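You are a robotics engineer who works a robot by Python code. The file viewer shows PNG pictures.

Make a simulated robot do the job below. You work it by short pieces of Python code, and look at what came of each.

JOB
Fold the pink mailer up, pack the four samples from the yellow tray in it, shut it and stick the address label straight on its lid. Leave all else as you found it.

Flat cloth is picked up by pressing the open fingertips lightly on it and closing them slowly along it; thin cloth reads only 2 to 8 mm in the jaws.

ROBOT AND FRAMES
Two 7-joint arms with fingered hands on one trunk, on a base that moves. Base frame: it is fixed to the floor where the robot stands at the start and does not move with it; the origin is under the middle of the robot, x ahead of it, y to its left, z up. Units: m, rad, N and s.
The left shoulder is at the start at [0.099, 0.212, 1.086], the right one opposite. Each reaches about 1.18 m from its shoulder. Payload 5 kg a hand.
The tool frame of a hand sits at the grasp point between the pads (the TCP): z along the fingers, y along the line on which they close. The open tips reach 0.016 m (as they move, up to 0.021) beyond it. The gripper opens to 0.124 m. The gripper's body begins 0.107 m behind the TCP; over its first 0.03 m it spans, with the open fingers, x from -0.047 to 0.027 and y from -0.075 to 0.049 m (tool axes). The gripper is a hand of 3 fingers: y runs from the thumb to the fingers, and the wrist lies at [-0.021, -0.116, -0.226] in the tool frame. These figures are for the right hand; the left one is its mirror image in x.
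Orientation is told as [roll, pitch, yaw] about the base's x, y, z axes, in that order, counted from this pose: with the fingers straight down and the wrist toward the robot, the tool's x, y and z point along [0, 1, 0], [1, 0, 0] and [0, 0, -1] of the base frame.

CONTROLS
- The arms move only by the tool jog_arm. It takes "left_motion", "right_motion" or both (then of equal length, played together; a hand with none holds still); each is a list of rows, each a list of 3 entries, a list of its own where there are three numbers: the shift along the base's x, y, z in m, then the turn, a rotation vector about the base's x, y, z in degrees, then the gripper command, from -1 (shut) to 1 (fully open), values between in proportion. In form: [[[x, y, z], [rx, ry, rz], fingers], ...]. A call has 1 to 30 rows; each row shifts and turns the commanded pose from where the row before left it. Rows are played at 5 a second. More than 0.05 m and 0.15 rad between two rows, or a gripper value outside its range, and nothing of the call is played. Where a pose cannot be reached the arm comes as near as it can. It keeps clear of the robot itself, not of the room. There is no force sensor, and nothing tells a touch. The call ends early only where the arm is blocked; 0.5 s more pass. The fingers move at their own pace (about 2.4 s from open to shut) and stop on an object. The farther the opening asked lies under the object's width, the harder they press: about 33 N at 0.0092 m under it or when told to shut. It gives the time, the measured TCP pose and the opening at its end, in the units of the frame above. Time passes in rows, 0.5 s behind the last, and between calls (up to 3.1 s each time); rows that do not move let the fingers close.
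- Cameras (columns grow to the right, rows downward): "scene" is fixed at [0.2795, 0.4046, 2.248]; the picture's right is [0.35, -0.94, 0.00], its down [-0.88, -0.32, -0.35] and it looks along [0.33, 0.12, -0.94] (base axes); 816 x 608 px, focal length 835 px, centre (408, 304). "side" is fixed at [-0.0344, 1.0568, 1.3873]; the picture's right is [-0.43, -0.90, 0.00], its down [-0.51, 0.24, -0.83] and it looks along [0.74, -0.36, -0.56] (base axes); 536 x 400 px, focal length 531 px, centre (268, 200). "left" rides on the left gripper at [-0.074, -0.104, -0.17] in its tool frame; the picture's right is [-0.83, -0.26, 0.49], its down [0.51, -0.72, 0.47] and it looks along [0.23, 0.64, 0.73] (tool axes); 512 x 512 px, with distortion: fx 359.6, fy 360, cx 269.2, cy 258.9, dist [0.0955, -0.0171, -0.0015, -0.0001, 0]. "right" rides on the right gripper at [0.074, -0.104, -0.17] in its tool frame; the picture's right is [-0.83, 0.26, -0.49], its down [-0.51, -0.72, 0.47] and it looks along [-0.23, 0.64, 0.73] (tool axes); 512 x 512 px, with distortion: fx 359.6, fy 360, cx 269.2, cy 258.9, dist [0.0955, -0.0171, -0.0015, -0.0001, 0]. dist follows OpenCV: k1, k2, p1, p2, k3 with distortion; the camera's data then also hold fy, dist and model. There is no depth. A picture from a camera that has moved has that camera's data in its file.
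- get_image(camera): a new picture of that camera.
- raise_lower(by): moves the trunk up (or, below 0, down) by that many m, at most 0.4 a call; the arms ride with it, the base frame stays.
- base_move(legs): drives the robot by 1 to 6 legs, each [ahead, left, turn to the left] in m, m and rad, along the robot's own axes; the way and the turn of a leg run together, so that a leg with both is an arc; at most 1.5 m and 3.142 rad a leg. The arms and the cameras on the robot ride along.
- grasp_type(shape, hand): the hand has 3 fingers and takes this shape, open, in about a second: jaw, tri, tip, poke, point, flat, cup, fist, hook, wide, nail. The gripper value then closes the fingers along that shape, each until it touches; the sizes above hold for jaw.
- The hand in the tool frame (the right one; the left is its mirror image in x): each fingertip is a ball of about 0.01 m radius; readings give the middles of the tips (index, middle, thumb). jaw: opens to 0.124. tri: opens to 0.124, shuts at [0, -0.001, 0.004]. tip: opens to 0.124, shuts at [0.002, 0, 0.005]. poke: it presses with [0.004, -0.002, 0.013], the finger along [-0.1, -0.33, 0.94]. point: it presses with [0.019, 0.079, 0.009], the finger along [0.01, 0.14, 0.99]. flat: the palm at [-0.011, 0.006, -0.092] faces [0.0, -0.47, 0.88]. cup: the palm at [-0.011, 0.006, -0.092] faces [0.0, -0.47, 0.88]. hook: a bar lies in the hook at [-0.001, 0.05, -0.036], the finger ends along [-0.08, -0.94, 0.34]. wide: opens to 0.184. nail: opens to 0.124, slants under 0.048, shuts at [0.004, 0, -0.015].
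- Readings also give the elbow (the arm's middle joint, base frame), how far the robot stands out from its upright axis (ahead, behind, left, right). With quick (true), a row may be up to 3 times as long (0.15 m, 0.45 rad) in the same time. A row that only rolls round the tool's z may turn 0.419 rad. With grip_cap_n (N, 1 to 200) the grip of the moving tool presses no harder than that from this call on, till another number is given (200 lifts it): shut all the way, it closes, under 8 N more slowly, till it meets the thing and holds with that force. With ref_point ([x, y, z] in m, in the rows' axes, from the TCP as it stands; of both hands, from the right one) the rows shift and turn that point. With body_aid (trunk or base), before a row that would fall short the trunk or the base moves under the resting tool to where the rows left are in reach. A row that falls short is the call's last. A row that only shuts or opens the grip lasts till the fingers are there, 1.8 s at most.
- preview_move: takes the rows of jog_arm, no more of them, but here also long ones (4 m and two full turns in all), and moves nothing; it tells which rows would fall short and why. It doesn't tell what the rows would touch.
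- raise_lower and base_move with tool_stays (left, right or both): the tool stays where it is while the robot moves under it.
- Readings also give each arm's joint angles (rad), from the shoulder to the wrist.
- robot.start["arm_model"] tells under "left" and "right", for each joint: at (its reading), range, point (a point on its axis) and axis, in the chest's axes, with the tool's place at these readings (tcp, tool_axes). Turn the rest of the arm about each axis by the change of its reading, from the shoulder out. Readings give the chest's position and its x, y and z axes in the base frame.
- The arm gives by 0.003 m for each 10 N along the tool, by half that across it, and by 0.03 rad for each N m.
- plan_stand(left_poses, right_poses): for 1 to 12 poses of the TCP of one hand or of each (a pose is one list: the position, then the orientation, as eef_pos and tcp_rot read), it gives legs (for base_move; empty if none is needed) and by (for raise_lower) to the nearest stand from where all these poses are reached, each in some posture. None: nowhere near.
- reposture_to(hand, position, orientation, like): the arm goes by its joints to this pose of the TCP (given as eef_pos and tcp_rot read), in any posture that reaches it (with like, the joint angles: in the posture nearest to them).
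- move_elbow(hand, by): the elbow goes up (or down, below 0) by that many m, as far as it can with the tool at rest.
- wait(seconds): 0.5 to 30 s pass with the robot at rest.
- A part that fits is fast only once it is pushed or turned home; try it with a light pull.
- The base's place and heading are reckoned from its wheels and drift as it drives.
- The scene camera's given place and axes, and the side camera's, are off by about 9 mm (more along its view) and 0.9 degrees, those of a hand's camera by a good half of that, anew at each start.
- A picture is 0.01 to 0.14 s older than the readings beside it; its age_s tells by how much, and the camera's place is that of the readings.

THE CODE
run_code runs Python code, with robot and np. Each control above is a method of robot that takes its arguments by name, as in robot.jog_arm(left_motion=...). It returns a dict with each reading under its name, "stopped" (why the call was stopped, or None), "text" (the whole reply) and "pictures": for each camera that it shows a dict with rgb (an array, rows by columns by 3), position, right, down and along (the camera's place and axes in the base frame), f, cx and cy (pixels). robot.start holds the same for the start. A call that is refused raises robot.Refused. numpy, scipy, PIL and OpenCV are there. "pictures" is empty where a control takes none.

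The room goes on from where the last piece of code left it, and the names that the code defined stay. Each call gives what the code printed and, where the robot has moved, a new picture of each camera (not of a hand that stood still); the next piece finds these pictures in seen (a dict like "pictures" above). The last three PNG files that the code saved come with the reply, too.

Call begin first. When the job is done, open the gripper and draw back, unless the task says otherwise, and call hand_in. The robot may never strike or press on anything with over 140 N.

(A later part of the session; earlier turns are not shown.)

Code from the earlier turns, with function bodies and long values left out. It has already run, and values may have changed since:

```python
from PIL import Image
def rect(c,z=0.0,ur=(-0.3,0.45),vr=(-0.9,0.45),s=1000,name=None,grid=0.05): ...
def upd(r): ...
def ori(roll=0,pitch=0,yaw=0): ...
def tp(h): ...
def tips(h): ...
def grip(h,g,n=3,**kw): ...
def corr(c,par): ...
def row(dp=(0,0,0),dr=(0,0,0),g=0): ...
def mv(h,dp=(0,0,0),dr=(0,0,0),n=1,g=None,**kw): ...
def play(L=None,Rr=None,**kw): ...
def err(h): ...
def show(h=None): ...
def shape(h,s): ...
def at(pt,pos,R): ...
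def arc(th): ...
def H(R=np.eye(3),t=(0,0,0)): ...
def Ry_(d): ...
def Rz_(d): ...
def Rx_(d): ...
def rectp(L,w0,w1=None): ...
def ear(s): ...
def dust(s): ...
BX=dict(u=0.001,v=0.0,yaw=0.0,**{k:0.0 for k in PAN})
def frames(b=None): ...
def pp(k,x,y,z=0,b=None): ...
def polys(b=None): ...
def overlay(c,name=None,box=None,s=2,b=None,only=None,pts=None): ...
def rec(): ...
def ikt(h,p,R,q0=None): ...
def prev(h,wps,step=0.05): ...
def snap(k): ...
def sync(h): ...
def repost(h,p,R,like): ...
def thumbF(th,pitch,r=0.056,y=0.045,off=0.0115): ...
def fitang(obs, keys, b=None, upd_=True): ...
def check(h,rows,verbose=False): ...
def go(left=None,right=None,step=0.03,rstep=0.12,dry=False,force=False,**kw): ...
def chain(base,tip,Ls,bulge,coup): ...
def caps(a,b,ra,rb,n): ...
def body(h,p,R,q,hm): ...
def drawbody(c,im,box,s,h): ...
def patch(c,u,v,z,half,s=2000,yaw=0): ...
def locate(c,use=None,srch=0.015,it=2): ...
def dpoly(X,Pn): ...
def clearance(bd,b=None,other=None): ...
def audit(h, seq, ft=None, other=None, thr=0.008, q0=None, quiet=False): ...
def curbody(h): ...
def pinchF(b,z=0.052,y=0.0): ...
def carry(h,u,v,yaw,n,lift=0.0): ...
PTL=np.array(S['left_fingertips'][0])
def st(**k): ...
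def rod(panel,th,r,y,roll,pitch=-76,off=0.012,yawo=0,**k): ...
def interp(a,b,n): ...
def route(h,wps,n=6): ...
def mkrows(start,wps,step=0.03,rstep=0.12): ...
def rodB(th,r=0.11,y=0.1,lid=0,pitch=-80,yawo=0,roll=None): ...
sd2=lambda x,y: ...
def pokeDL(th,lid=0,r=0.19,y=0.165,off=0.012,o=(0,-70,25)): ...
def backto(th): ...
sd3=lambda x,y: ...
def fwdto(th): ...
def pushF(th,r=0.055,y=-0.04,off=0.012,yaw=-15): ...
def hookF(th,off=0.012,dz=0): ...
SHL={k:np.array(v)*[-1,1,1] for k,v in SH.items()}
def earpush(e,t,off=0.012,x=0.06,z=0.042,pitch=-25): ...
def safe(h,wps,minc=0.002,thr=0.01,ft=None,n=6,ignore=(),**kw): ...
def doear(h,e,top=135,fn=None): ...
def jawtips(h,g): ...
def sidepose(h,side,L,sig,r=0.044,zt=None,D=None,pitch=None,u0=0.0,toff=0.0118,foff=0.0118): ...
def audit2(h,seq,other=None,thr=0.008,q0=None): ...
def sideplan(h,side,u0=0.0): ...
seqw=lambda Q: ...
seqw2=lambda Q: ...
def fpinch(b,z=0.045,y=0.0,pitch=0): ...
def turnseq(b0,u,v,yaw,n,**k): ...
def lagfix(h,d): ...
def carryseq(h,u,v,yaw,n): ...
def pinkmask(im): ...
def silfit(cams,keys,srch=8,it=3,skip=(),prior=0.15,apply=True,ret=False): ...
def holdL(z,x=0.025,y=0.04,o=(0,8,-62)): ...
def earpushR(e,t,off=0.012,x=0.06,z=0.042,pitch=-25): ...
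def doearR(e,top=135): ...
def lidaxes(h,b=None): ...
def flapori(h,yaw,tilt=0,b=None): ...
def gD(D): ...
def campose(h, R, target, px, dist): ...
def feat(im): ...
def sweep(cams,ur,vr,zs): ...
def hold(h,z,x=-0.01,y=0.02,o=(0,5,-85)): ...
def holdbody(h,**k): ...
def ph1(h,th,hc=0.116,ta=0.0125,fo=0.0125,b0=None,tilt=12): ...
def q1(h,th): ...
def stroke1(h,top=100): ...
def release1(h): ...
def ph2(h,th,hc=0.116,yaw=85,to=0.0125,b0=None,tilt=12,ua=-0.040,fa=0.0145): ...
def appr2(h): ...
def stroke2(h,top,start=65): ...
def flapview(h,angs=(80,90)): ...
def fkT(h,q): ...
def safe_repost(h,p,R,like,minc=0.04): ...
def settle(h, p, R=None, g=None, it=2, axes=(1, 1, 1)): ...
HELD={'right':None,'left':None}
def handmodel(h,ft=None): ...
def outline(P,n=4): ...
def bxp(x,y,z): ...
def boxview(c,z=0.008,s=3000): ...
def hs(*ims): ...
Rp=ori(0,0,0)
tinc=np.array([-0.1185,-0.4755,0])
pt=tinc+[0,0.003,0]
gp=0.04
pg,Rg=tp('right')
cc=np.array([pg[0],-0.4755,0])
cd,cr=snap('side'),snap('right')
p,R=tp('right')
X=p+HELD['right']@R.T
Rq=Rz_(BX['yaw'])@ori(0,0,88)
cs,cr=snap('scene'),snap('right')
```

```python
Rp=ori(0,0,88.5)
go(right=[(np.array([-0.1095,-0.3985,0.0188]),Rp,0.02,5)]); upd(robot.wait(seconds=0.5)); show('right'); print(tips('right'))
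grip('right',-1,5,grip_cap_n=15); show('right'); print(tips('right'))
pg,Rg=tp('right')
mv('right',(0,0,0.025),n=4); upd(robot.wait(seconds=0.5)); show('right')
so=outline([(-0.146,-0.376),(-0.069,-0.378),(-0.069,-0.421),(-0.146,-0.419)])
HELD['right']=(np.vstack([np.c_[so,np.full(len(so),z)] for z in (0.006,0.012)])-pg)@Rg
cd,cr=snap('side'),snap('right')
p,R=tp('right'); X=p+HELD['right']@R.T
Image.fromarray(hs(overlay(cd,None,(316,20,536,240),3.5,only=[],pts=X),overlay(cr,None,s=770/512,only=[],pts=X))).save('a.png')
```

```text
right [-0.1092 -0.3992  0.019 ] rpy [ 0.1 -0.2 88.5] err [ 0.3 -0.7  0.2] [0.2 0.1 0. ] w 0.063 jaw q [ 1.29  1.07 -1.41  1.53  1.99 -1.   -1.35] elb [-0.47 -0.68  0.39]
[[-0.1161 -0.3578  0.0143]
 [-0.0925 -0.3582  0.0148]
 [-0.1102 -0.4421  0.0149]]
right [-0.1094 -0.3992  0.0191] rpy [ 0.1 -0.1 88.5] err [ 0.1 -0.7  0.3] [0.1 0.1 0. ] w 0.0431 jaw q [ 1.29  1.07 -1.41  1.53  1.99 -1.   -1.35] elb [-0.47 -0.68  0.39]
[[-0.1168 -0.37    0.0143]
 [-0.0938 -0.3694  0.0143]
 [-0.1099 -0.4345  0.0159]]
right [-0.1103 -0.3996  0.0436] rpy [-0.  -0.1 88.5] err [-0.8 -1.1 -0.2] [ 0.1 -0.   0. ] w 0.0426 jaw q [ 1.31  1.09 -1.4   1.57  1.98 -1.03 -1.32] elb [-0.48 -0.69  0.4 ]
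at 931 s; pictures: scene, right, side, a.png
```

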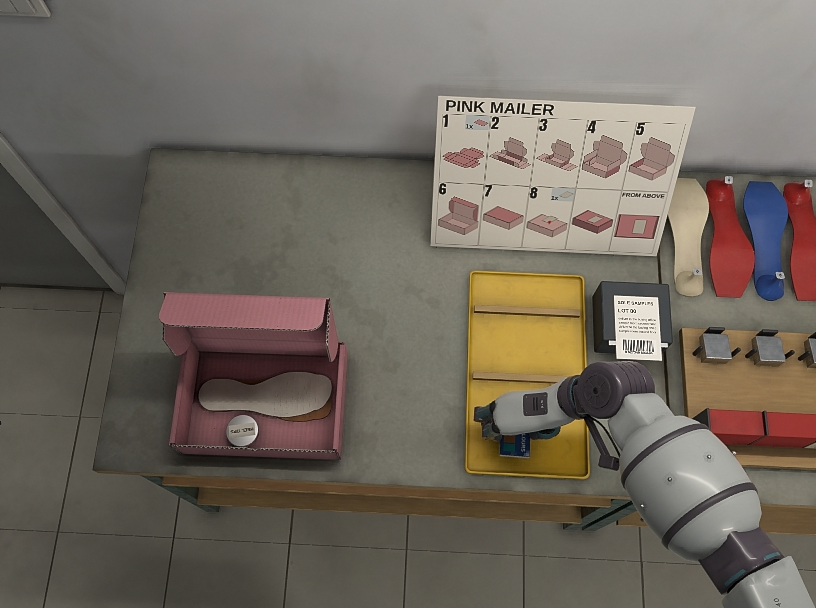

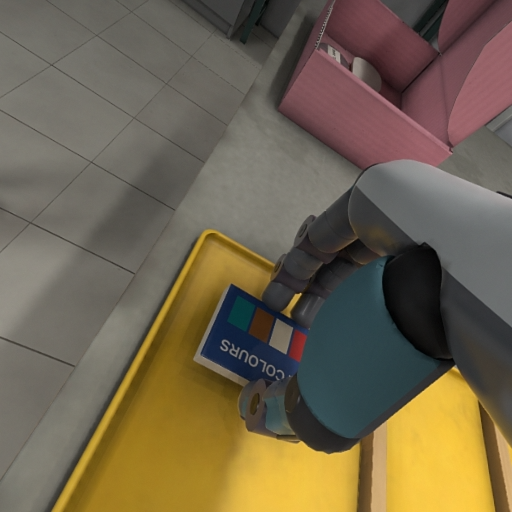

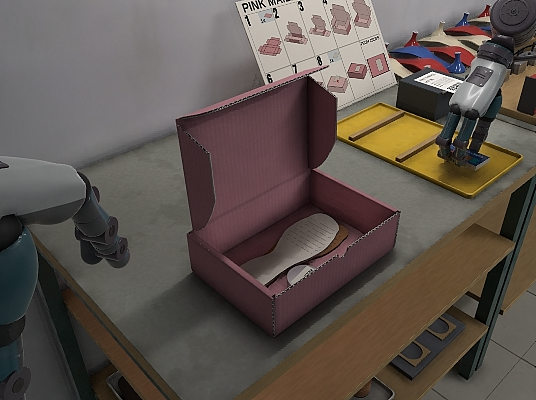

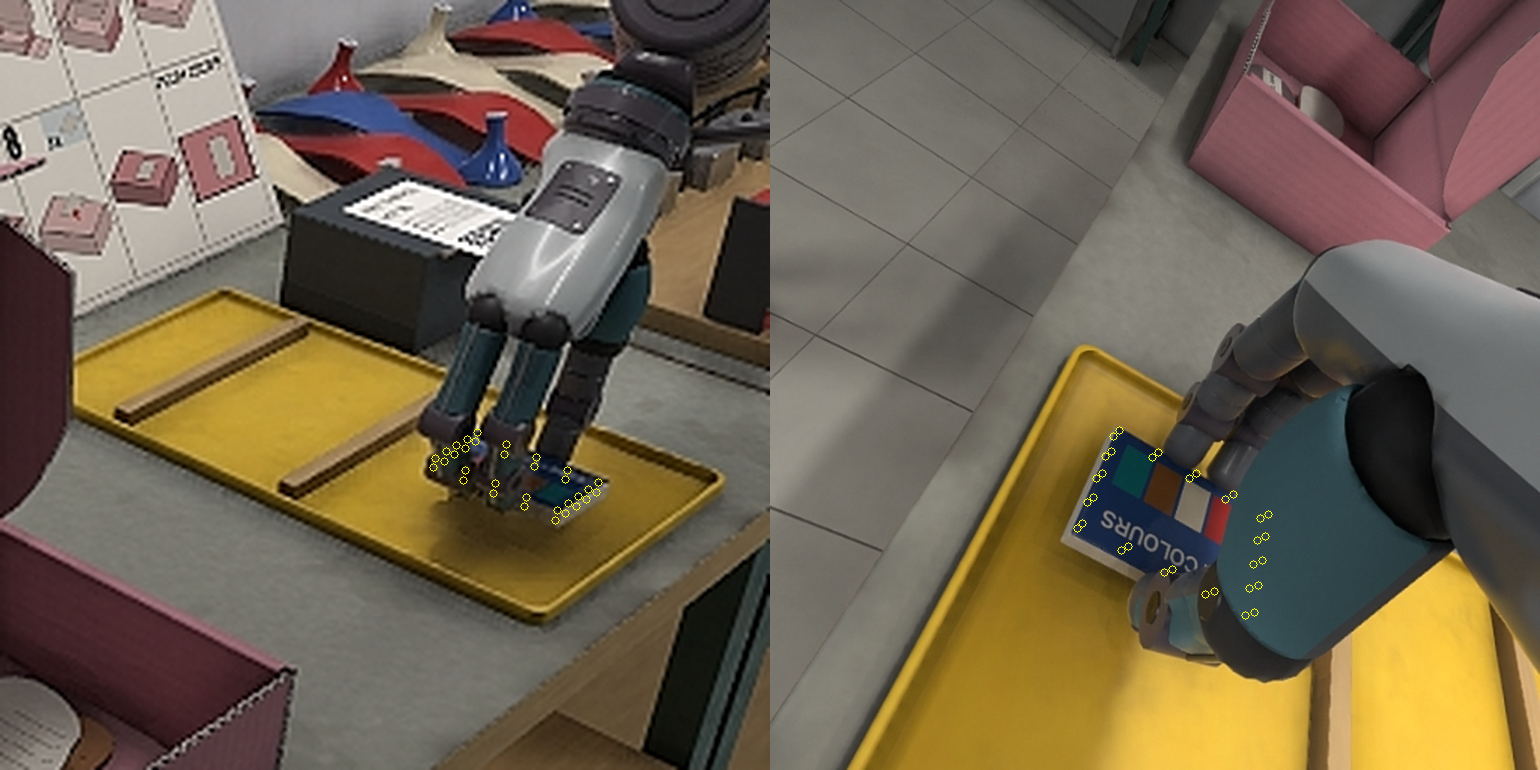

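```python
Rq=Rz_(BX['yaw'])@ori(0,-1,0)
safe('right',[(np.array([-0.11,-0.38,0.105]),Rp,-1),(np.array([-0.12,-0.27,0.115]),ori(0,0,45),-1),(bxp(-0.068,-0.17,0.115),ori(0,0,5),-1),(bxp(-0.06,-0.04,0.115),Rq,-1),(bxp(-0.02,-0.035,0.10),Rq,-1),(bxp(0.006,-0.035,0.06),Rq,-1)],thr=0.015,step=0.02,rstep=0.08)
show('right')
go(right=[(bxp(0.011,-0.035,0.033),Rq,-1,4)]); upd(robot.wait(seconds=0.5)); show('right')
grip('right',-0.12,3); HELD['right']=None
go(right=[(bxp(0.007,-0.035,0.065),Rq,-0.12,4),(bxp(-0.03,-0.03,0.11),Rq,-0.12,3)])
safe('right',[(bxp(-0.085,-0.04,0.125),Rq,-0.12),(bxp(-0.085,-0.2,0.135),ori(0,0,10),-0.12),(np.array([-0.14,-0.3,0.16]),ori(0,0,60),-0.12)],thr=0.02)
cs,cd,cl,cr=snap('scene'),snap('side'),snap('left'),snap('right')
silfit([cs,cd,cl,cr],['u','v','yaw','lid','tuck'])
Image.fromarray(hs(boxview(cs,0.02),overlay(cd,None,(170,130,420,350),3,only=[]))).save('a.png')
```

```text
right ikerr 0.000 margin (0.35, 16, 4) q [ 1.31  0.45 -1.46  1.81  0.44 -1.43  1.4 ] middle-lid 15@35
right [-0.0681 -0.0055  0.0598] rpy [ 0.1 -0.8  0.9] err [ 0.7 -0.9 -0.2] [0.1 0.2 0.2] w 0.041 jaw q [ 1.3   0.45 -1.44  1.82  0.43 -1.43  1.38] elb [-0.32 -0.45  0.3 ]
right [-0.0652 -0.0039  0.0383] rpy [ 0.5 -0.8  0.9] err [-1.3  0.6  5.3] [0.5 0.2 0.3] w 0.0112 jaw q [ 1.28  0.44 -1.46  1.78  0.41 -1.39  1.38] elb [-0.32 -0.45  0.29]
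right ikerr 0.000 margin (0.28, 11, 4) q [ 1.48  1.19 -1.45  2.    1.54 -0.81 -0.3 ] 
fit {'u': -0.0753, 'v': 0.03, 'yaw': 0.6, 'lid': -2.1, 'tuck': 71.5} n 1158 med 1.10
at 948 s; pictures: scene, right, side, a.png
```

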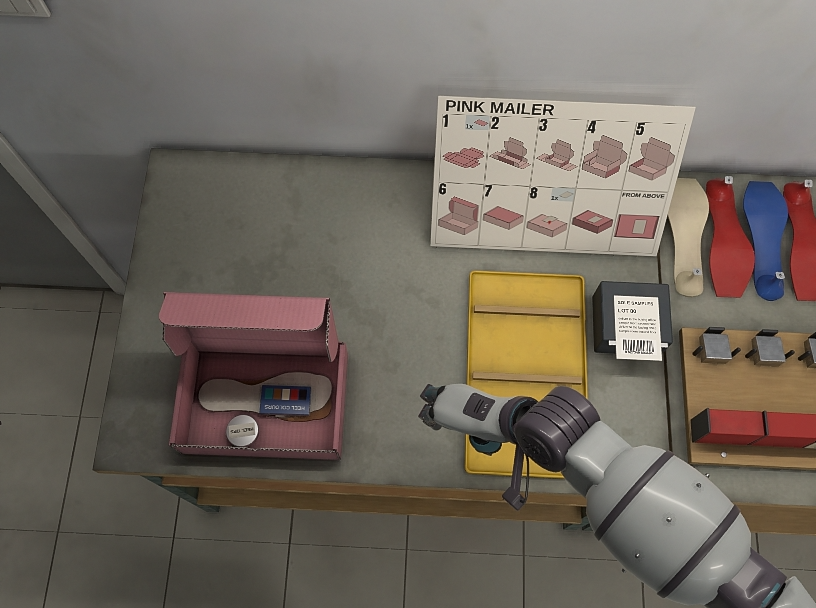

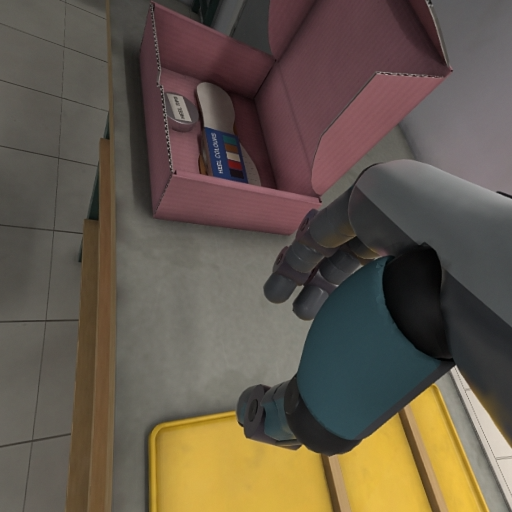

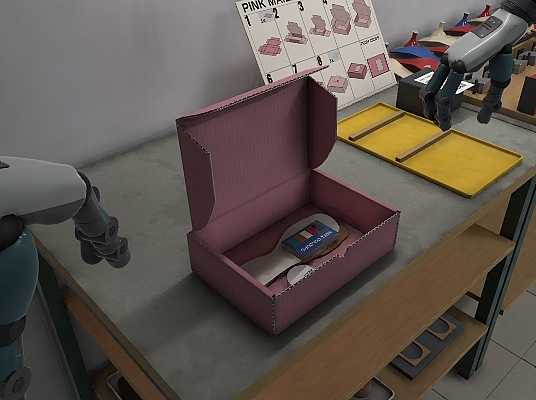

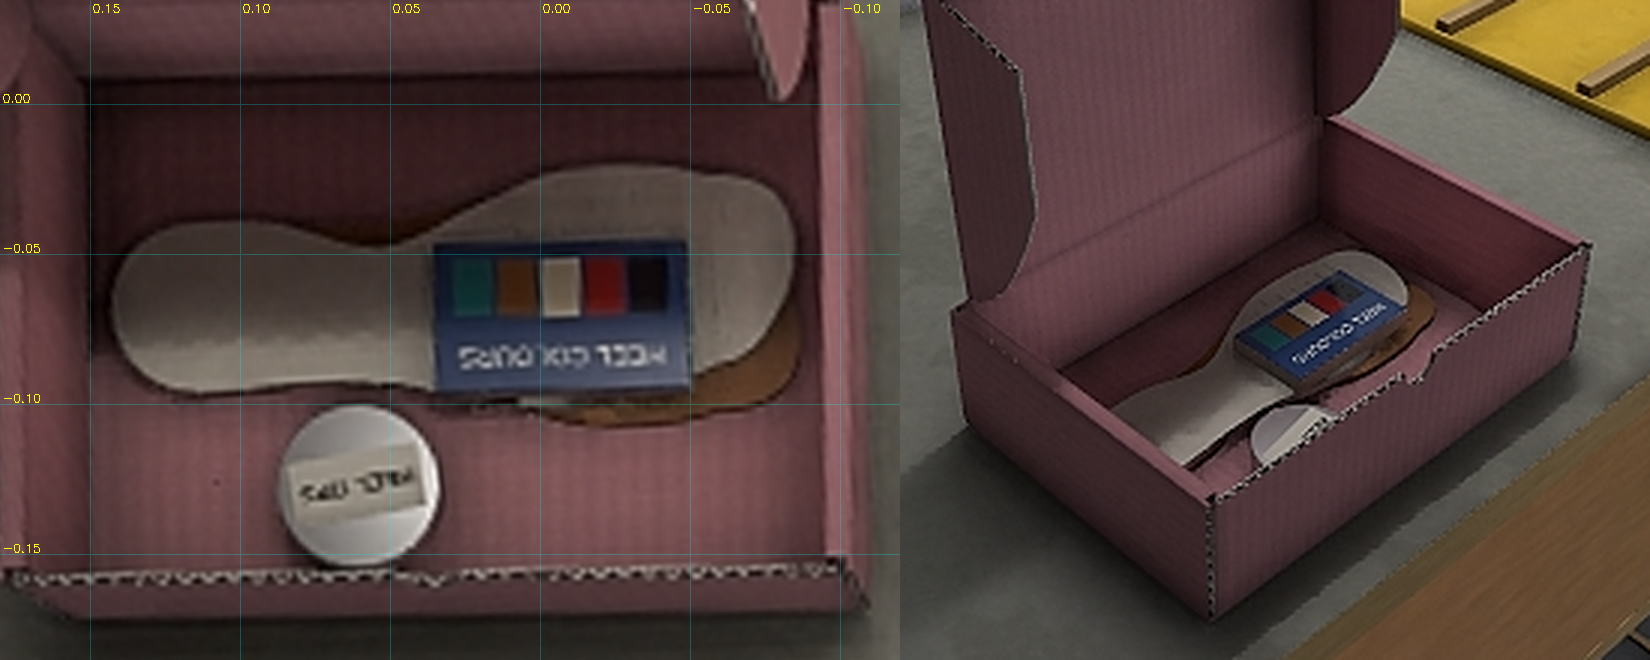

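```python
def lidA(phi,r,pitch,g=0.8,y0=0.0,tuck=None):
    b=st(lid=180-BX['B']-phi); 
    if tuck is not None: b['tuck']=tuck
    R=Rz_(BX['yaw'])@ori(0,pitch,0); D=2*(0.01+0.031*(g+1))
    return at([0,D/2,0.0045],pp('lid',r,y0,-0.0118,b),R),R,b,g
def lidB(phi,tau,r=0.125,d=0.045,y0=0.0,to=0.0125):
    b=st(lid=180-BX['B']-phi,tuck=tau); f=pp('lid',r,y0,-0.0118,b); t=pp('tuck',d,y0,-to,b); D=np.linalg.norm(f-t)
    e=Rz_(BX['yaw']).T@(f-t); pitch=-np.degrees(np.arctan2(e[2],e[0])); R=Rz_(BX['yaw'])@ori(0,pitch,0)
    return at([0,D/2,0.0045],f,R),R,b,gD(D),pitch,D
PA=[lidA(ph,np.interp(ph,[25,60,94],[0.125,0.138,0.153]),np.interp(ph,[25,94],[-7,-3])) for ph in range(94,24,-3)]
pre=lidA(103,0.153,-3); 
w=[(np.array([-0.16,-0.15,0.33]),ori(0,-3,20),0.8),(pre[0]+[0,0,0.095],pre[1],0.8),(pre[0],pre[1],0.8)]
ft=jawtips('right',0.8)
q,_,_,_=audit('right',route('right',w),ft=ft,thr=0.02,other=curbody('left'))
q,_,_,_=audit('right',[s[:3] for s in PA],ft=ft,thr=0.02,q0=q)
for ph,ta,d in ((25,71,0.045),(25,85,0.045),(25,105,0.045),(21,105,0.038),(18,103,0.03)):
    s=lidB(ph,ta,d=d); tip=Rz_(BX['yaw']).T@(pp('tuck',0.068,0,0,s[2])-[BX['u'],BX['v'],0]); print(ph,ta,s[0].round(3),round(s[3],2),round(s[4],1),round(s[5],4),'tip',tip.round(4),end=' ')
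    audit('right',[s[:3]],ft=jawtips('right',s[3]),thr=0.012,q0=q)
```

```text
right ikerr 0.000 margin (0.2, 5, 4) q [ 1.64  0.37 -1.49  1.74  0.7  -1.46  1.39] thumb-tuck 14@17; index-lid 16@17; index-tuck 16@17
right ikerr 0.000 margin (0.37, 20, 6) q [ 1.5   0.41 -1.64  2.08  0.44 -1.63  1.67] index-lid -4@0; index-tuck -4@0; indextip-lid -1@0; middletip-lid 0@23; indextip-tuck 6@0; middle-lid 8@0; middle-tuck 8@0; middletip-tuck 10@0; thumbtip-tuck 17@18
25 71 [-0.138  0.029  0.136] 0.21 -7.0 0.0949 tip [-0.1161 -0.      0.1007] right ikerr 0.000 margin (0.41, 0, 6) q [ 1.51  0.41 -1.63  2.04  0.45 -1.6   1.65] middletip-lid 0@0; indextip-lid 0@0; thumbtip-tuck 2@0
25 85 [-0.135  0.029  0.132] 0.12 -13.3 0.0897 tip [-0.1029 -0.      0.0907] right ikerr 0.000 margin (0.39, 0, 6) q [ 1.5   0.41 -1.69  2.06  0.31 -1.62  1.7 ] middletip-lid 0@0; indextip-lid 0@0; thumbtip-tuck 2@0
25 105 [-0.129  0.029  0.127] -0.03 -22.1 0.0799 tip [-0.0807 -0.      0.0826] right ikerr 0.000 margin (0.36, 0, 6) q [ 1.49  0.4  -1.76  2.07  0.12 -1.65  1.76] middletip-lid 0@0; indextip-lid 0@0; thumbtip-tuck 2@0
21 105 [-0.132  0.029  0.12 ] -0.09 -21.6 0.0764 tip [-0.0809  0.      0.0705] right ikerr 0.000 margin (0.36, 0, 6) q [ 1.48  0.4  -1.76  2.07  0.12 -1.65  1.76] middletip-lid 0@0; indextip-lid 0@0; thumbtip-tuck 2@0
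18 103 [-0.134  0.029  0.116] -0.13 -18.4 0.0739 tip [-0.0828 -0.      0.0615] right ikerr 0.000 margin (0.38, 0, 6) q [ 1.48  0.4  -1.74  2.06  0.18 -1.63  1.74] indextip-lid 0@0; middletip-lid 0@0; thumbtip-tuck 2@0
at 948 s; pictures: none, as the robot has not moved
```

```python
grip('right',0.8,3,grip_cap_n=200)
go(right=w); show('right')
def lookall(b,name='a.png',fit=None):
    cs,cd,cl,cr=snap('scene'),snap('side'),snap('left'),snap('right')
    if fit: BX.update(b); silfit([cs,cd,cl,cr],fit,srch=10); b=None
    Image.fromarray(hs(overlay(cd,None,(150,50,450,350),2.3,b=b,only=['lid','tuck','DL','DR','F','L']),overlay(cl,None,(150,0,480,300),2.3,b=b,only=['lid','tuck','DL','DR','F','L']))).save(name)
    return cs,cd,cl,cr
go(right=[(s[0],s[1],s[3],2 if i==0 else 1) for i,s in enumerate(PA[:11])]); upd(robot.wait(seconds=0.5)); show('right')
_=lookall(PA[10][2],fit=['u','v','yaw','lid'])
```

```text
right [-0.0015  0.0312  0.2215] rpy [ 0.2 -2.9  0.5] err [0.5 0.4 0.1] [ 0.2  0.1 -0.1] w 0.1133 jaw q [ 1.61  0.37 -1.48  1.73  0.69 -1.47  1.37] elb [-0.25 -0.41  0.43]
right [-0.099   0.029   0.2034] rpy [-0.1 -4.8  0.6] err [-0.4 -0.8 -0.4] [-0.1 -0.   0. ] w 0.1141 jaw q [ 1.57  0.41 -1.52  1.99  0.6  -1.6   1.53] elb [-0.26 -0.44  0.41]
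fit {'u': -0.1008, 'v': 0.0298, 'yaw': 2.3, 'lid': 17.7} n 891 med 1.20
at 958 s; pictures: scene, right, side, a.png
```

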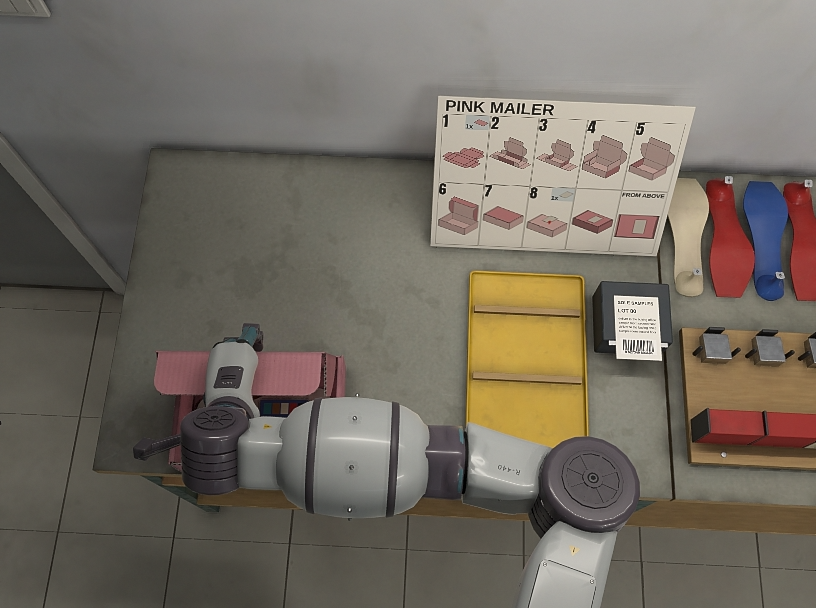

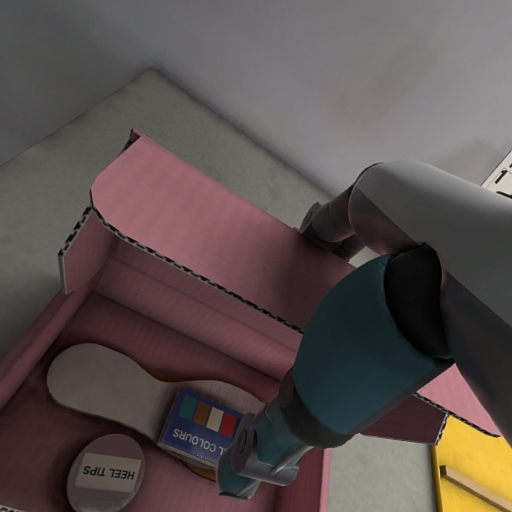

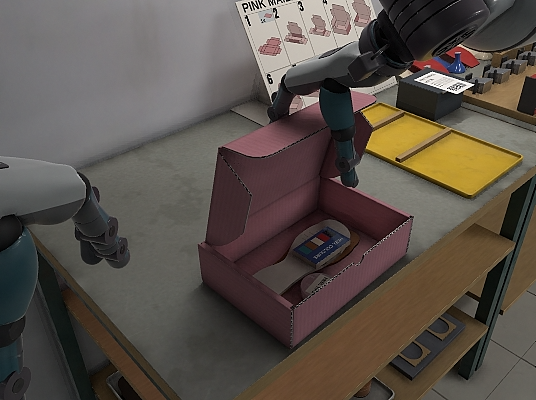

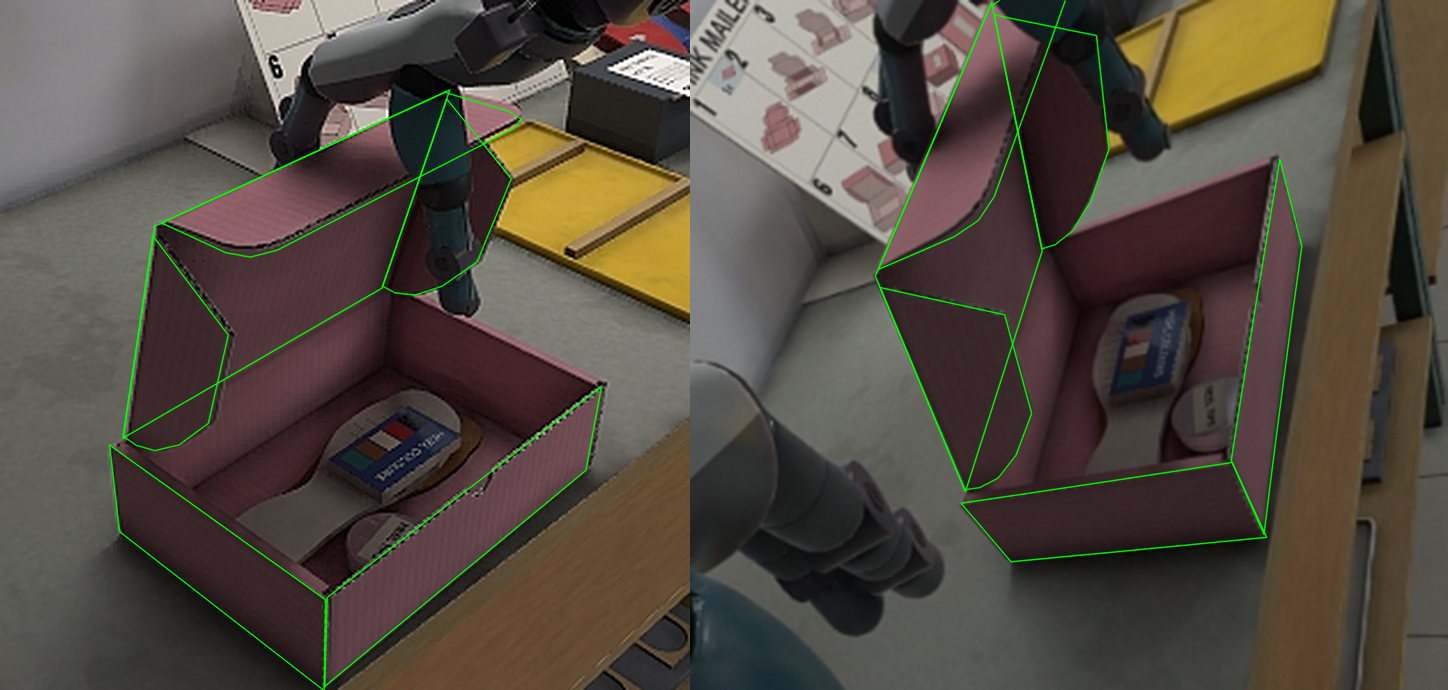

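```python
BX['tuck']=68
shape('left','point')
def frontL(gap,b=None,y=0.0,z=0.028):
    b=b or BX; R=Rz_(b['yaw'])@ori(0,-25,-35)
    return at(PTL,pp('F',z,-y,-(0.0112+gap),b),R),R
p,R=frontL(0.015)
w=[(np.array([-0.30,0.32,0.12]),ori(0,-20,-45),1),(p+[-0.04,0.06,0.01],R,1),(p,R,1)]
safe('left',w,ft=SHL['point'],thr=0.03); upd(robot.wait(seconds=0.5)); show()
print(tips('left')[0],pp('F',0.028,0,0))
```

```text
left ikerr 0.000 margin (0.0, 8, 3) q [ 1.68  0.99 -2.48  2.23  2.38  0.85 -1.07] indextip-F 15@17; indextip-table 21@17; index-F 22@17; indextip-base 27@17
left margin 0.0 (8, np.int64(5)) [ 1.68  0.99 -2.47  2.23  2.38  0.85 -1.07]
left [-0.2658  0.0787 -0.0042] rpy [ -0.1 -25.  -32.8] err [ 1.3 -0.1 -0.6] [-0.   0.  -0.1] w 0.0001 point q [ 1.42  1.1  -2.15  2.22  2.44  0.72 -1.26] elb [-0.5   0.56  0.41]
right [-0.0985  0.0288  0.2033] rpy [-0.1 -4.6  0.7] err [ 0.  -0.9 -0.5] [-0.1  0.2  0.1] w 0.113 jaw q [ 1.58  0.41 -1.52  1.99  0.61 -1.6   1.54] elb [-0.27 -0.44  0.41]
[-0.2166  0.0257  0.0283] [-0.1922  0.0262  0.029 ]
at 966 s; pictures: scene, left, side
```

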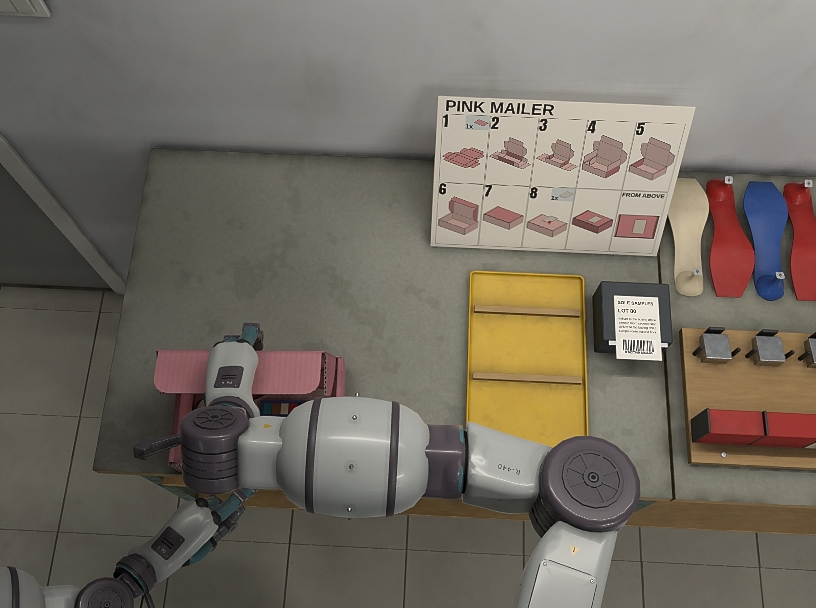

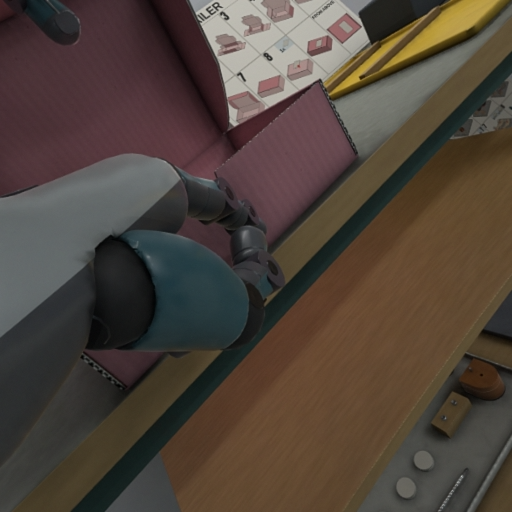

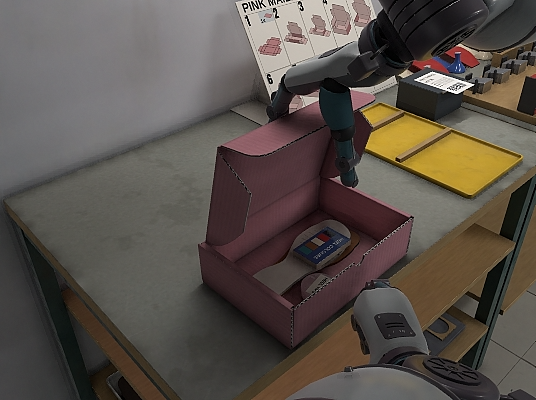

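```python
p,R=frontL(0.0); go(left=[(p,R,1,3)],force=True)
b=st(u=-0.076); p,R=frontL(0.0,b); go(left=[(p,R,1,6)],force=True); upd(robot.wait(seconds=0.5)); show()
_=lookall(st(u=-0.076,lid=27.7),fit=['u','v','yaw','lid'])
```

```text
left [-0.2278  0.0784 -0.0033] rpy [ -0.1 -25.1 -33.2] err [-0.5 -1.   0.2] [-0.1 -0.  -0.5] w 0.1189 point q [ 1.45  1.08 -2.13  2.16  2.48  0.66 -1.25] elb [-0.49  0.55  0.41]
right [-0.0987  0.0289  0.2035] rpy [-0.2 -4.8  0.8] err [-0.2 -0.9 -0.3] [-0.2 -0.   0.2] w 0.114 jaw q [ 1.58  0.41 -1.52  1.99  0.61 -1.6   1.54] elb [-0.27 -0.44  0.41]
fit {'u': -0.0786, 'v': 0.0289, 'yaw': 2.3, 'lid': 25.4} n 634 med 0.94
at 969 s; pictures: scene, left, side, a.png
```

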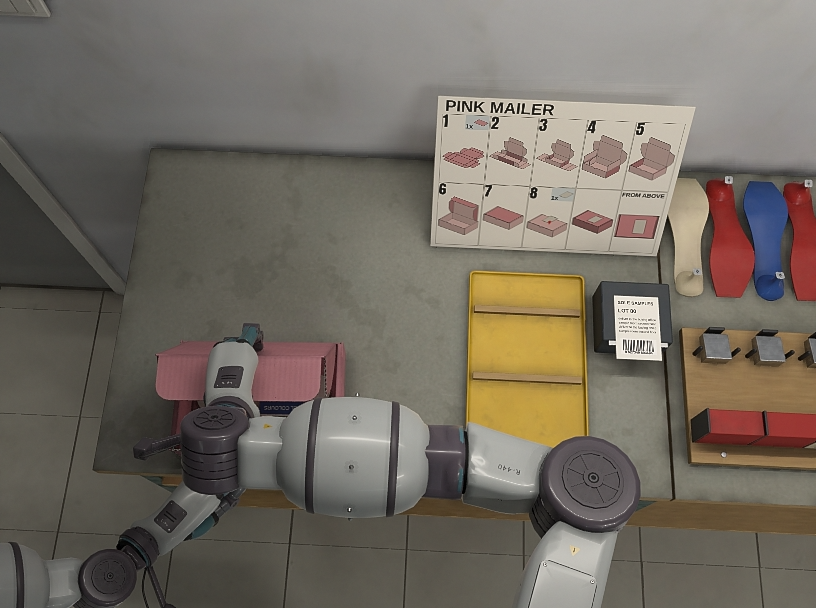

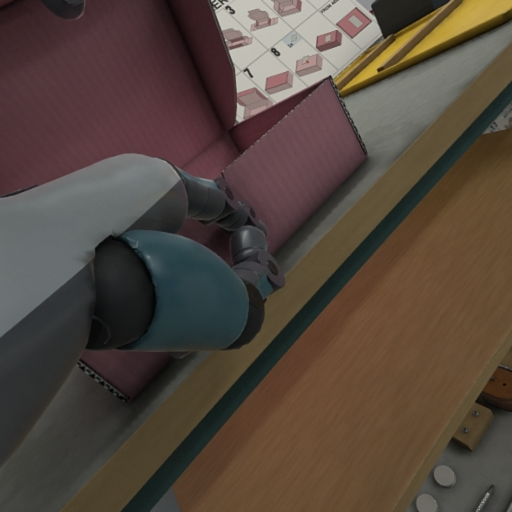

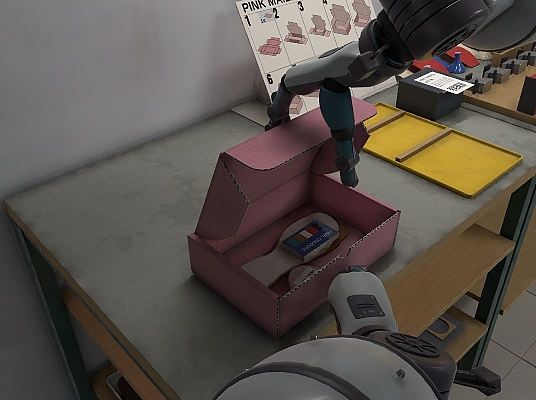

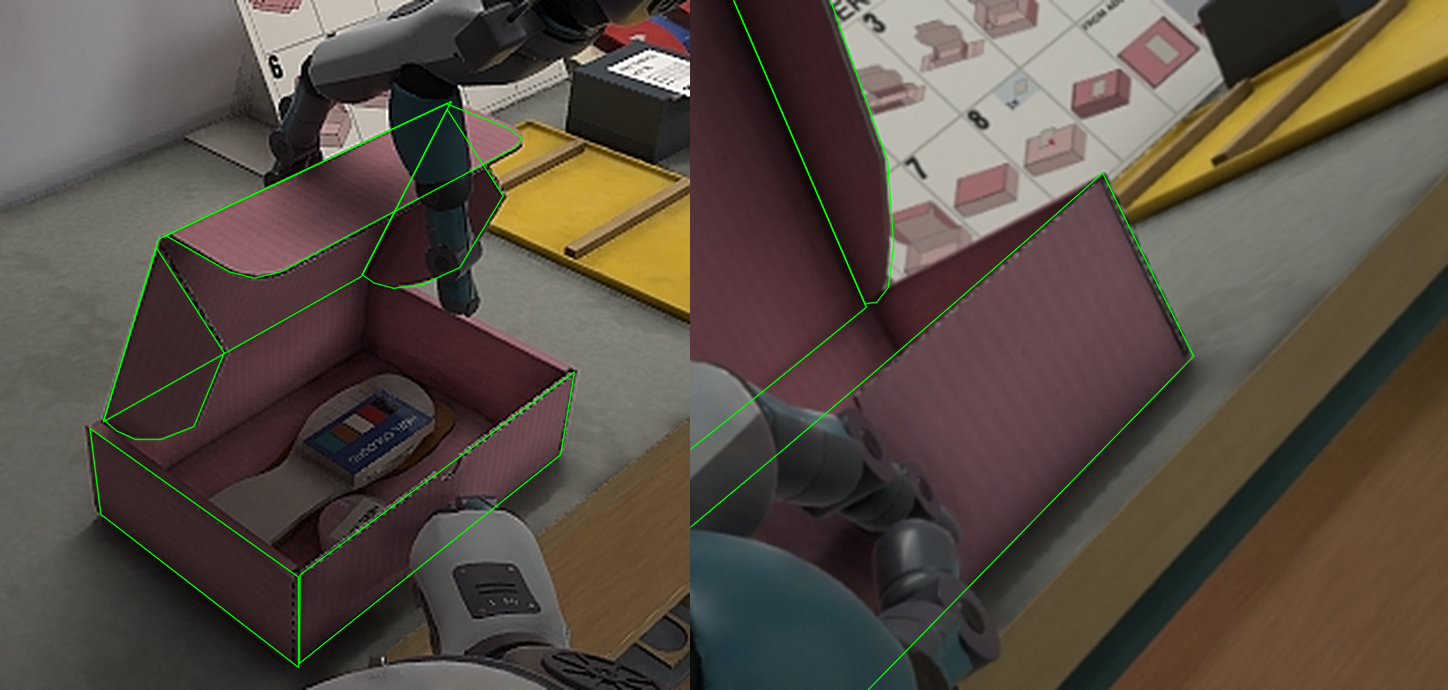

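```python
BX['u']=-0.0775
def PAph(ph): return lidA(ph,np.interp(ph,[25,60,94],[0.125,0.138,0.153]),np.interp(ph,[25,94],[-7,-3]))
seq=[PAph(ph) for ph in range(64,41,-3)]
audit('right',[s[:3] for s in seq]+[PAph(30)[:3]],ft=jawtips('right',0.8),thr=0.02,other=curbody('left'))
go(right=[(s[0],s[1],s[3],2) for s in seq]); upd(robot.wait(seconds=0.5)); show()
_=lookall(seq[-1][2],fit=['u','v','yaw','lid'])
```

```text
right ikerr 0.000 margin (0.39, 8, 6) q [ 1.49  0.43 -1.62  2.09  0.45 -1.61  1.63] middletip-lid 0@8; indextip-lid 0@8; index-lid 7@0; index-tuck 9@0; thumbtip-tuck 16@7; middle-lid 18@0; thumbtip-OTHER 40@8
left [-0.2277  0.0789 -0.0045] rpy [ -0.1 -24.9 -32.8] err [-0.4 -0.5 -1. ] [-0.   0.1 -0.1] w 0.1192 point q [ 1.45  1.08 -2.12  2.16  2.48  0.67 -1.25] elb [-0.49  0.55  0.41]
right [-0.1375  0.0249  0.1715] rpy [ 0.1 -6.4  2.3] err [ 0.8 -1.6  1.5] [ 0.1 -0.5  0. ] w 0.113 jaw q [ 1.52  0.43 -1.58  2.07  0.51 -1.61  1.59] elb [-0.28 -0.45  0.39]
fit {'u': -0.075, 'v': 0.0316, 'yaw': 2.7, 'lid': 48.3} n 844 med 0.95
at 973 s; pictures: scene, right, side, a.png
```

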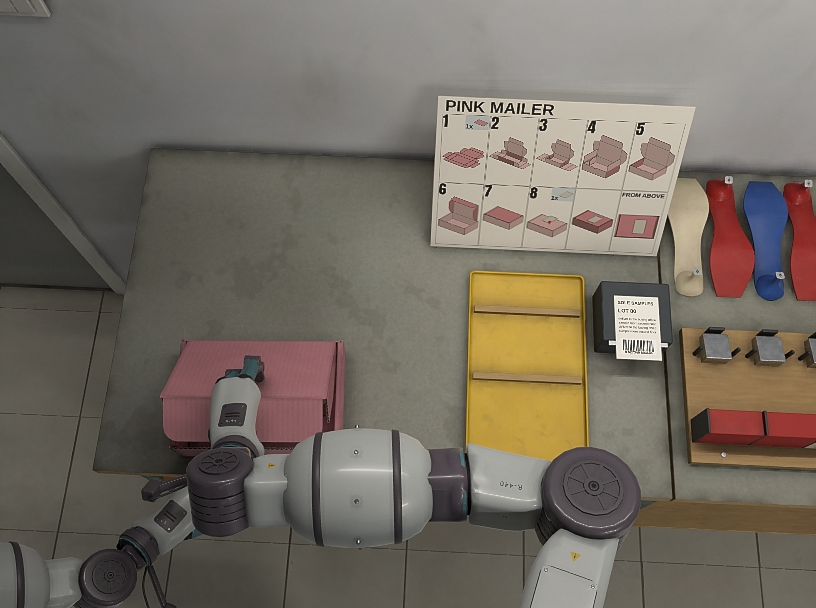

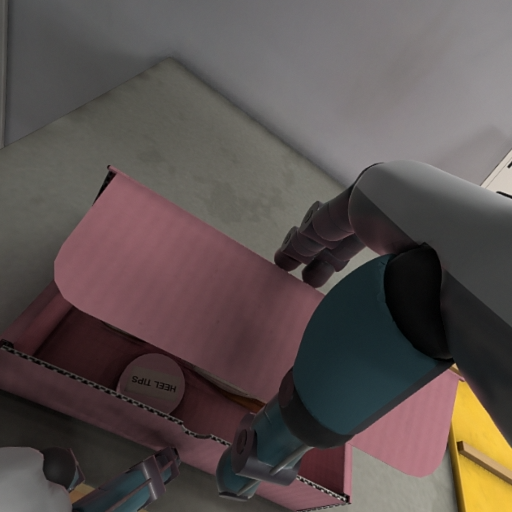

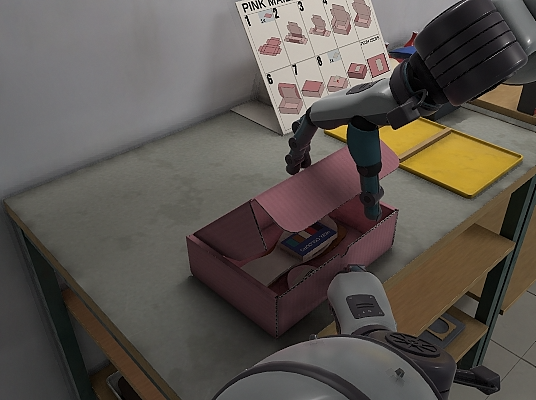

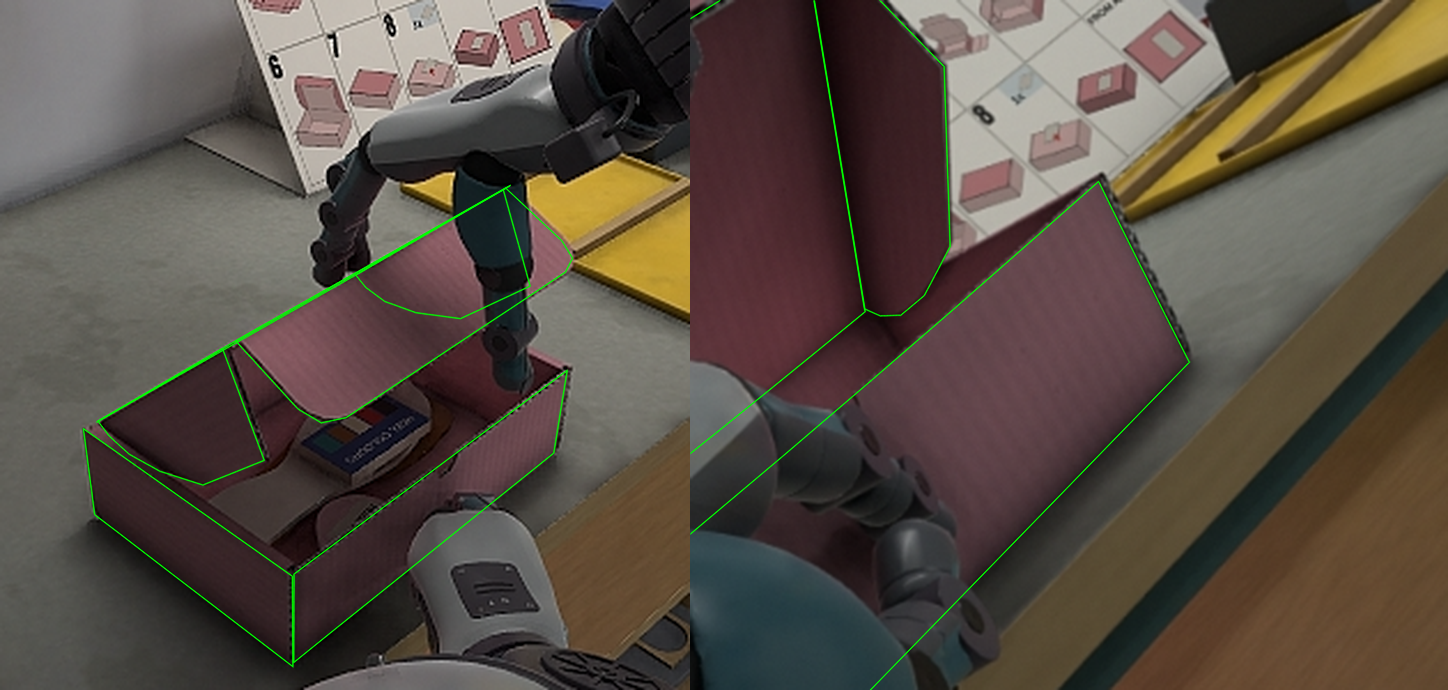

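```python
BX.update(u=-0.076,v=0.030,yaw=2.5)
seq=[PAph(ph) for ph in (40,37,34,31,28)]
go(right=[(s[0],s[1],s[3],2) for s in seq]); upd(robot.wait(seconds=0.5)); show()
cs,cd,cl,cr=lookall(seq[-1][2],fit=['u','v','yaw','lid'])
def backL(gap,b=None,y=0.0,z=0.04,o=(0,-12,-90)):
    b=b or BX; R=Rz_(b['yaw'])@ori(*o)
    return at(PTL,pp('B',z,y,-(0.0112+gap),b),R),R
for o_ in ((0,-12,-90),(0,-25,-100),(12,-25,-95),(-12,-25,-95)):
    p,R=backL(0.0,o=o_)
    print(o_,p.round(3),end=' '); audit('left',[(p,R,None)],ft=SHL['point'],thr=0.015,other=curbody('right'),q0=[1.3,0.5,-1.2,1.2,1.6,-1.1,-1.0])
```

```text
left [-0.2279  0.0788 -0.0043] rpy [ -0.1 -24.9 -32.8] err [-0.7 -0.5 -0.8] [-0.   0.1 -0.1] w 0.1192 point q [ 1.45  1.08 -2.12  2.16  2.48  0.67 -1.25] elb [-0.49  0.55  0.41]
right [-0.1564  0.0257  0.1423] rpy [-0.1 -6.8  2.7] err [-2.2 -0.9  2.1] [-0.1  0.1  0.2] w 0.1131 jaw q [ 1.48  0.43 -1.62  2.09  0.44 -1.61  1.62] elb [-0.28 -0.44  0.37]
fit {'u': -0.0762, 'v': 0.0317, 'yaw': 2.5, 'lid': 62.5} n 676 med 0.70
(0, -12, -90) [0.043 0.112 0.025] left ikerr 0.000 margin (0.8, 0, 6) q [ 1.21  0.58 -1.03  1.03  1.91 -1.21 -1.42] thumb-B -5@0; thumbtip-B -5@0; thumb-lid -2@0; thumbtip-lid -0@0; indextip-B 0@0; index-B 1@0; index-lid 1@0; thumb-DL 6@0; thumb-Li 10@0; thumb-Ls 10@0; thumb-L 10@0; thumb-BL 11@0; indextip-lid 14@0
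(0, -25, -100) [0.055 0.103 0.008] left ikerr 0.000 margin (0.51, 0, 6) q [ 1.26  0.39 -0.97  0.56  2.08 -1.5  -1.82] indextip-B 0@0; index-B 3@0; thumbtip-B 4@0; index-lid 5@0; thumb-B 9@0; thumbtip-lid 14@0
(12, -25, -95) [0.049 0.107 0.012] left ikerr 0.000 margin (0.79, 0, 5) q [ 1.08  0.58 -0.88  1.01  2.07 -1.16 -1.75] thumb-L -11@0; thumb-B -10@0; thumb-BL -9@0; thumb-Ls -8@0; thumb-lid -8@0; thumbtip-B -7@0; thumb-DL -6@0; thumb-Li -6@0; index-B -5@0; index-lid -4@0; indextip-B -1@0; thumbtip-lid 11@0; indextip-lid 15@0
(-12, -25, -95) [0.049 0.104 0.005] left ikerr 0.006 margin (0.21, 0, 4) q [ 1.35  0.25 -1.01  0.24  2.07 -1.66 -1.8 ] indextip-B 0@0; index-B 6@0; thumbtip-B 7@0; thumb-B 9@0; index-lid 11@0; forearm-OTHER 27@0
at 976 s; pictures: scene, right, side, a.png
```

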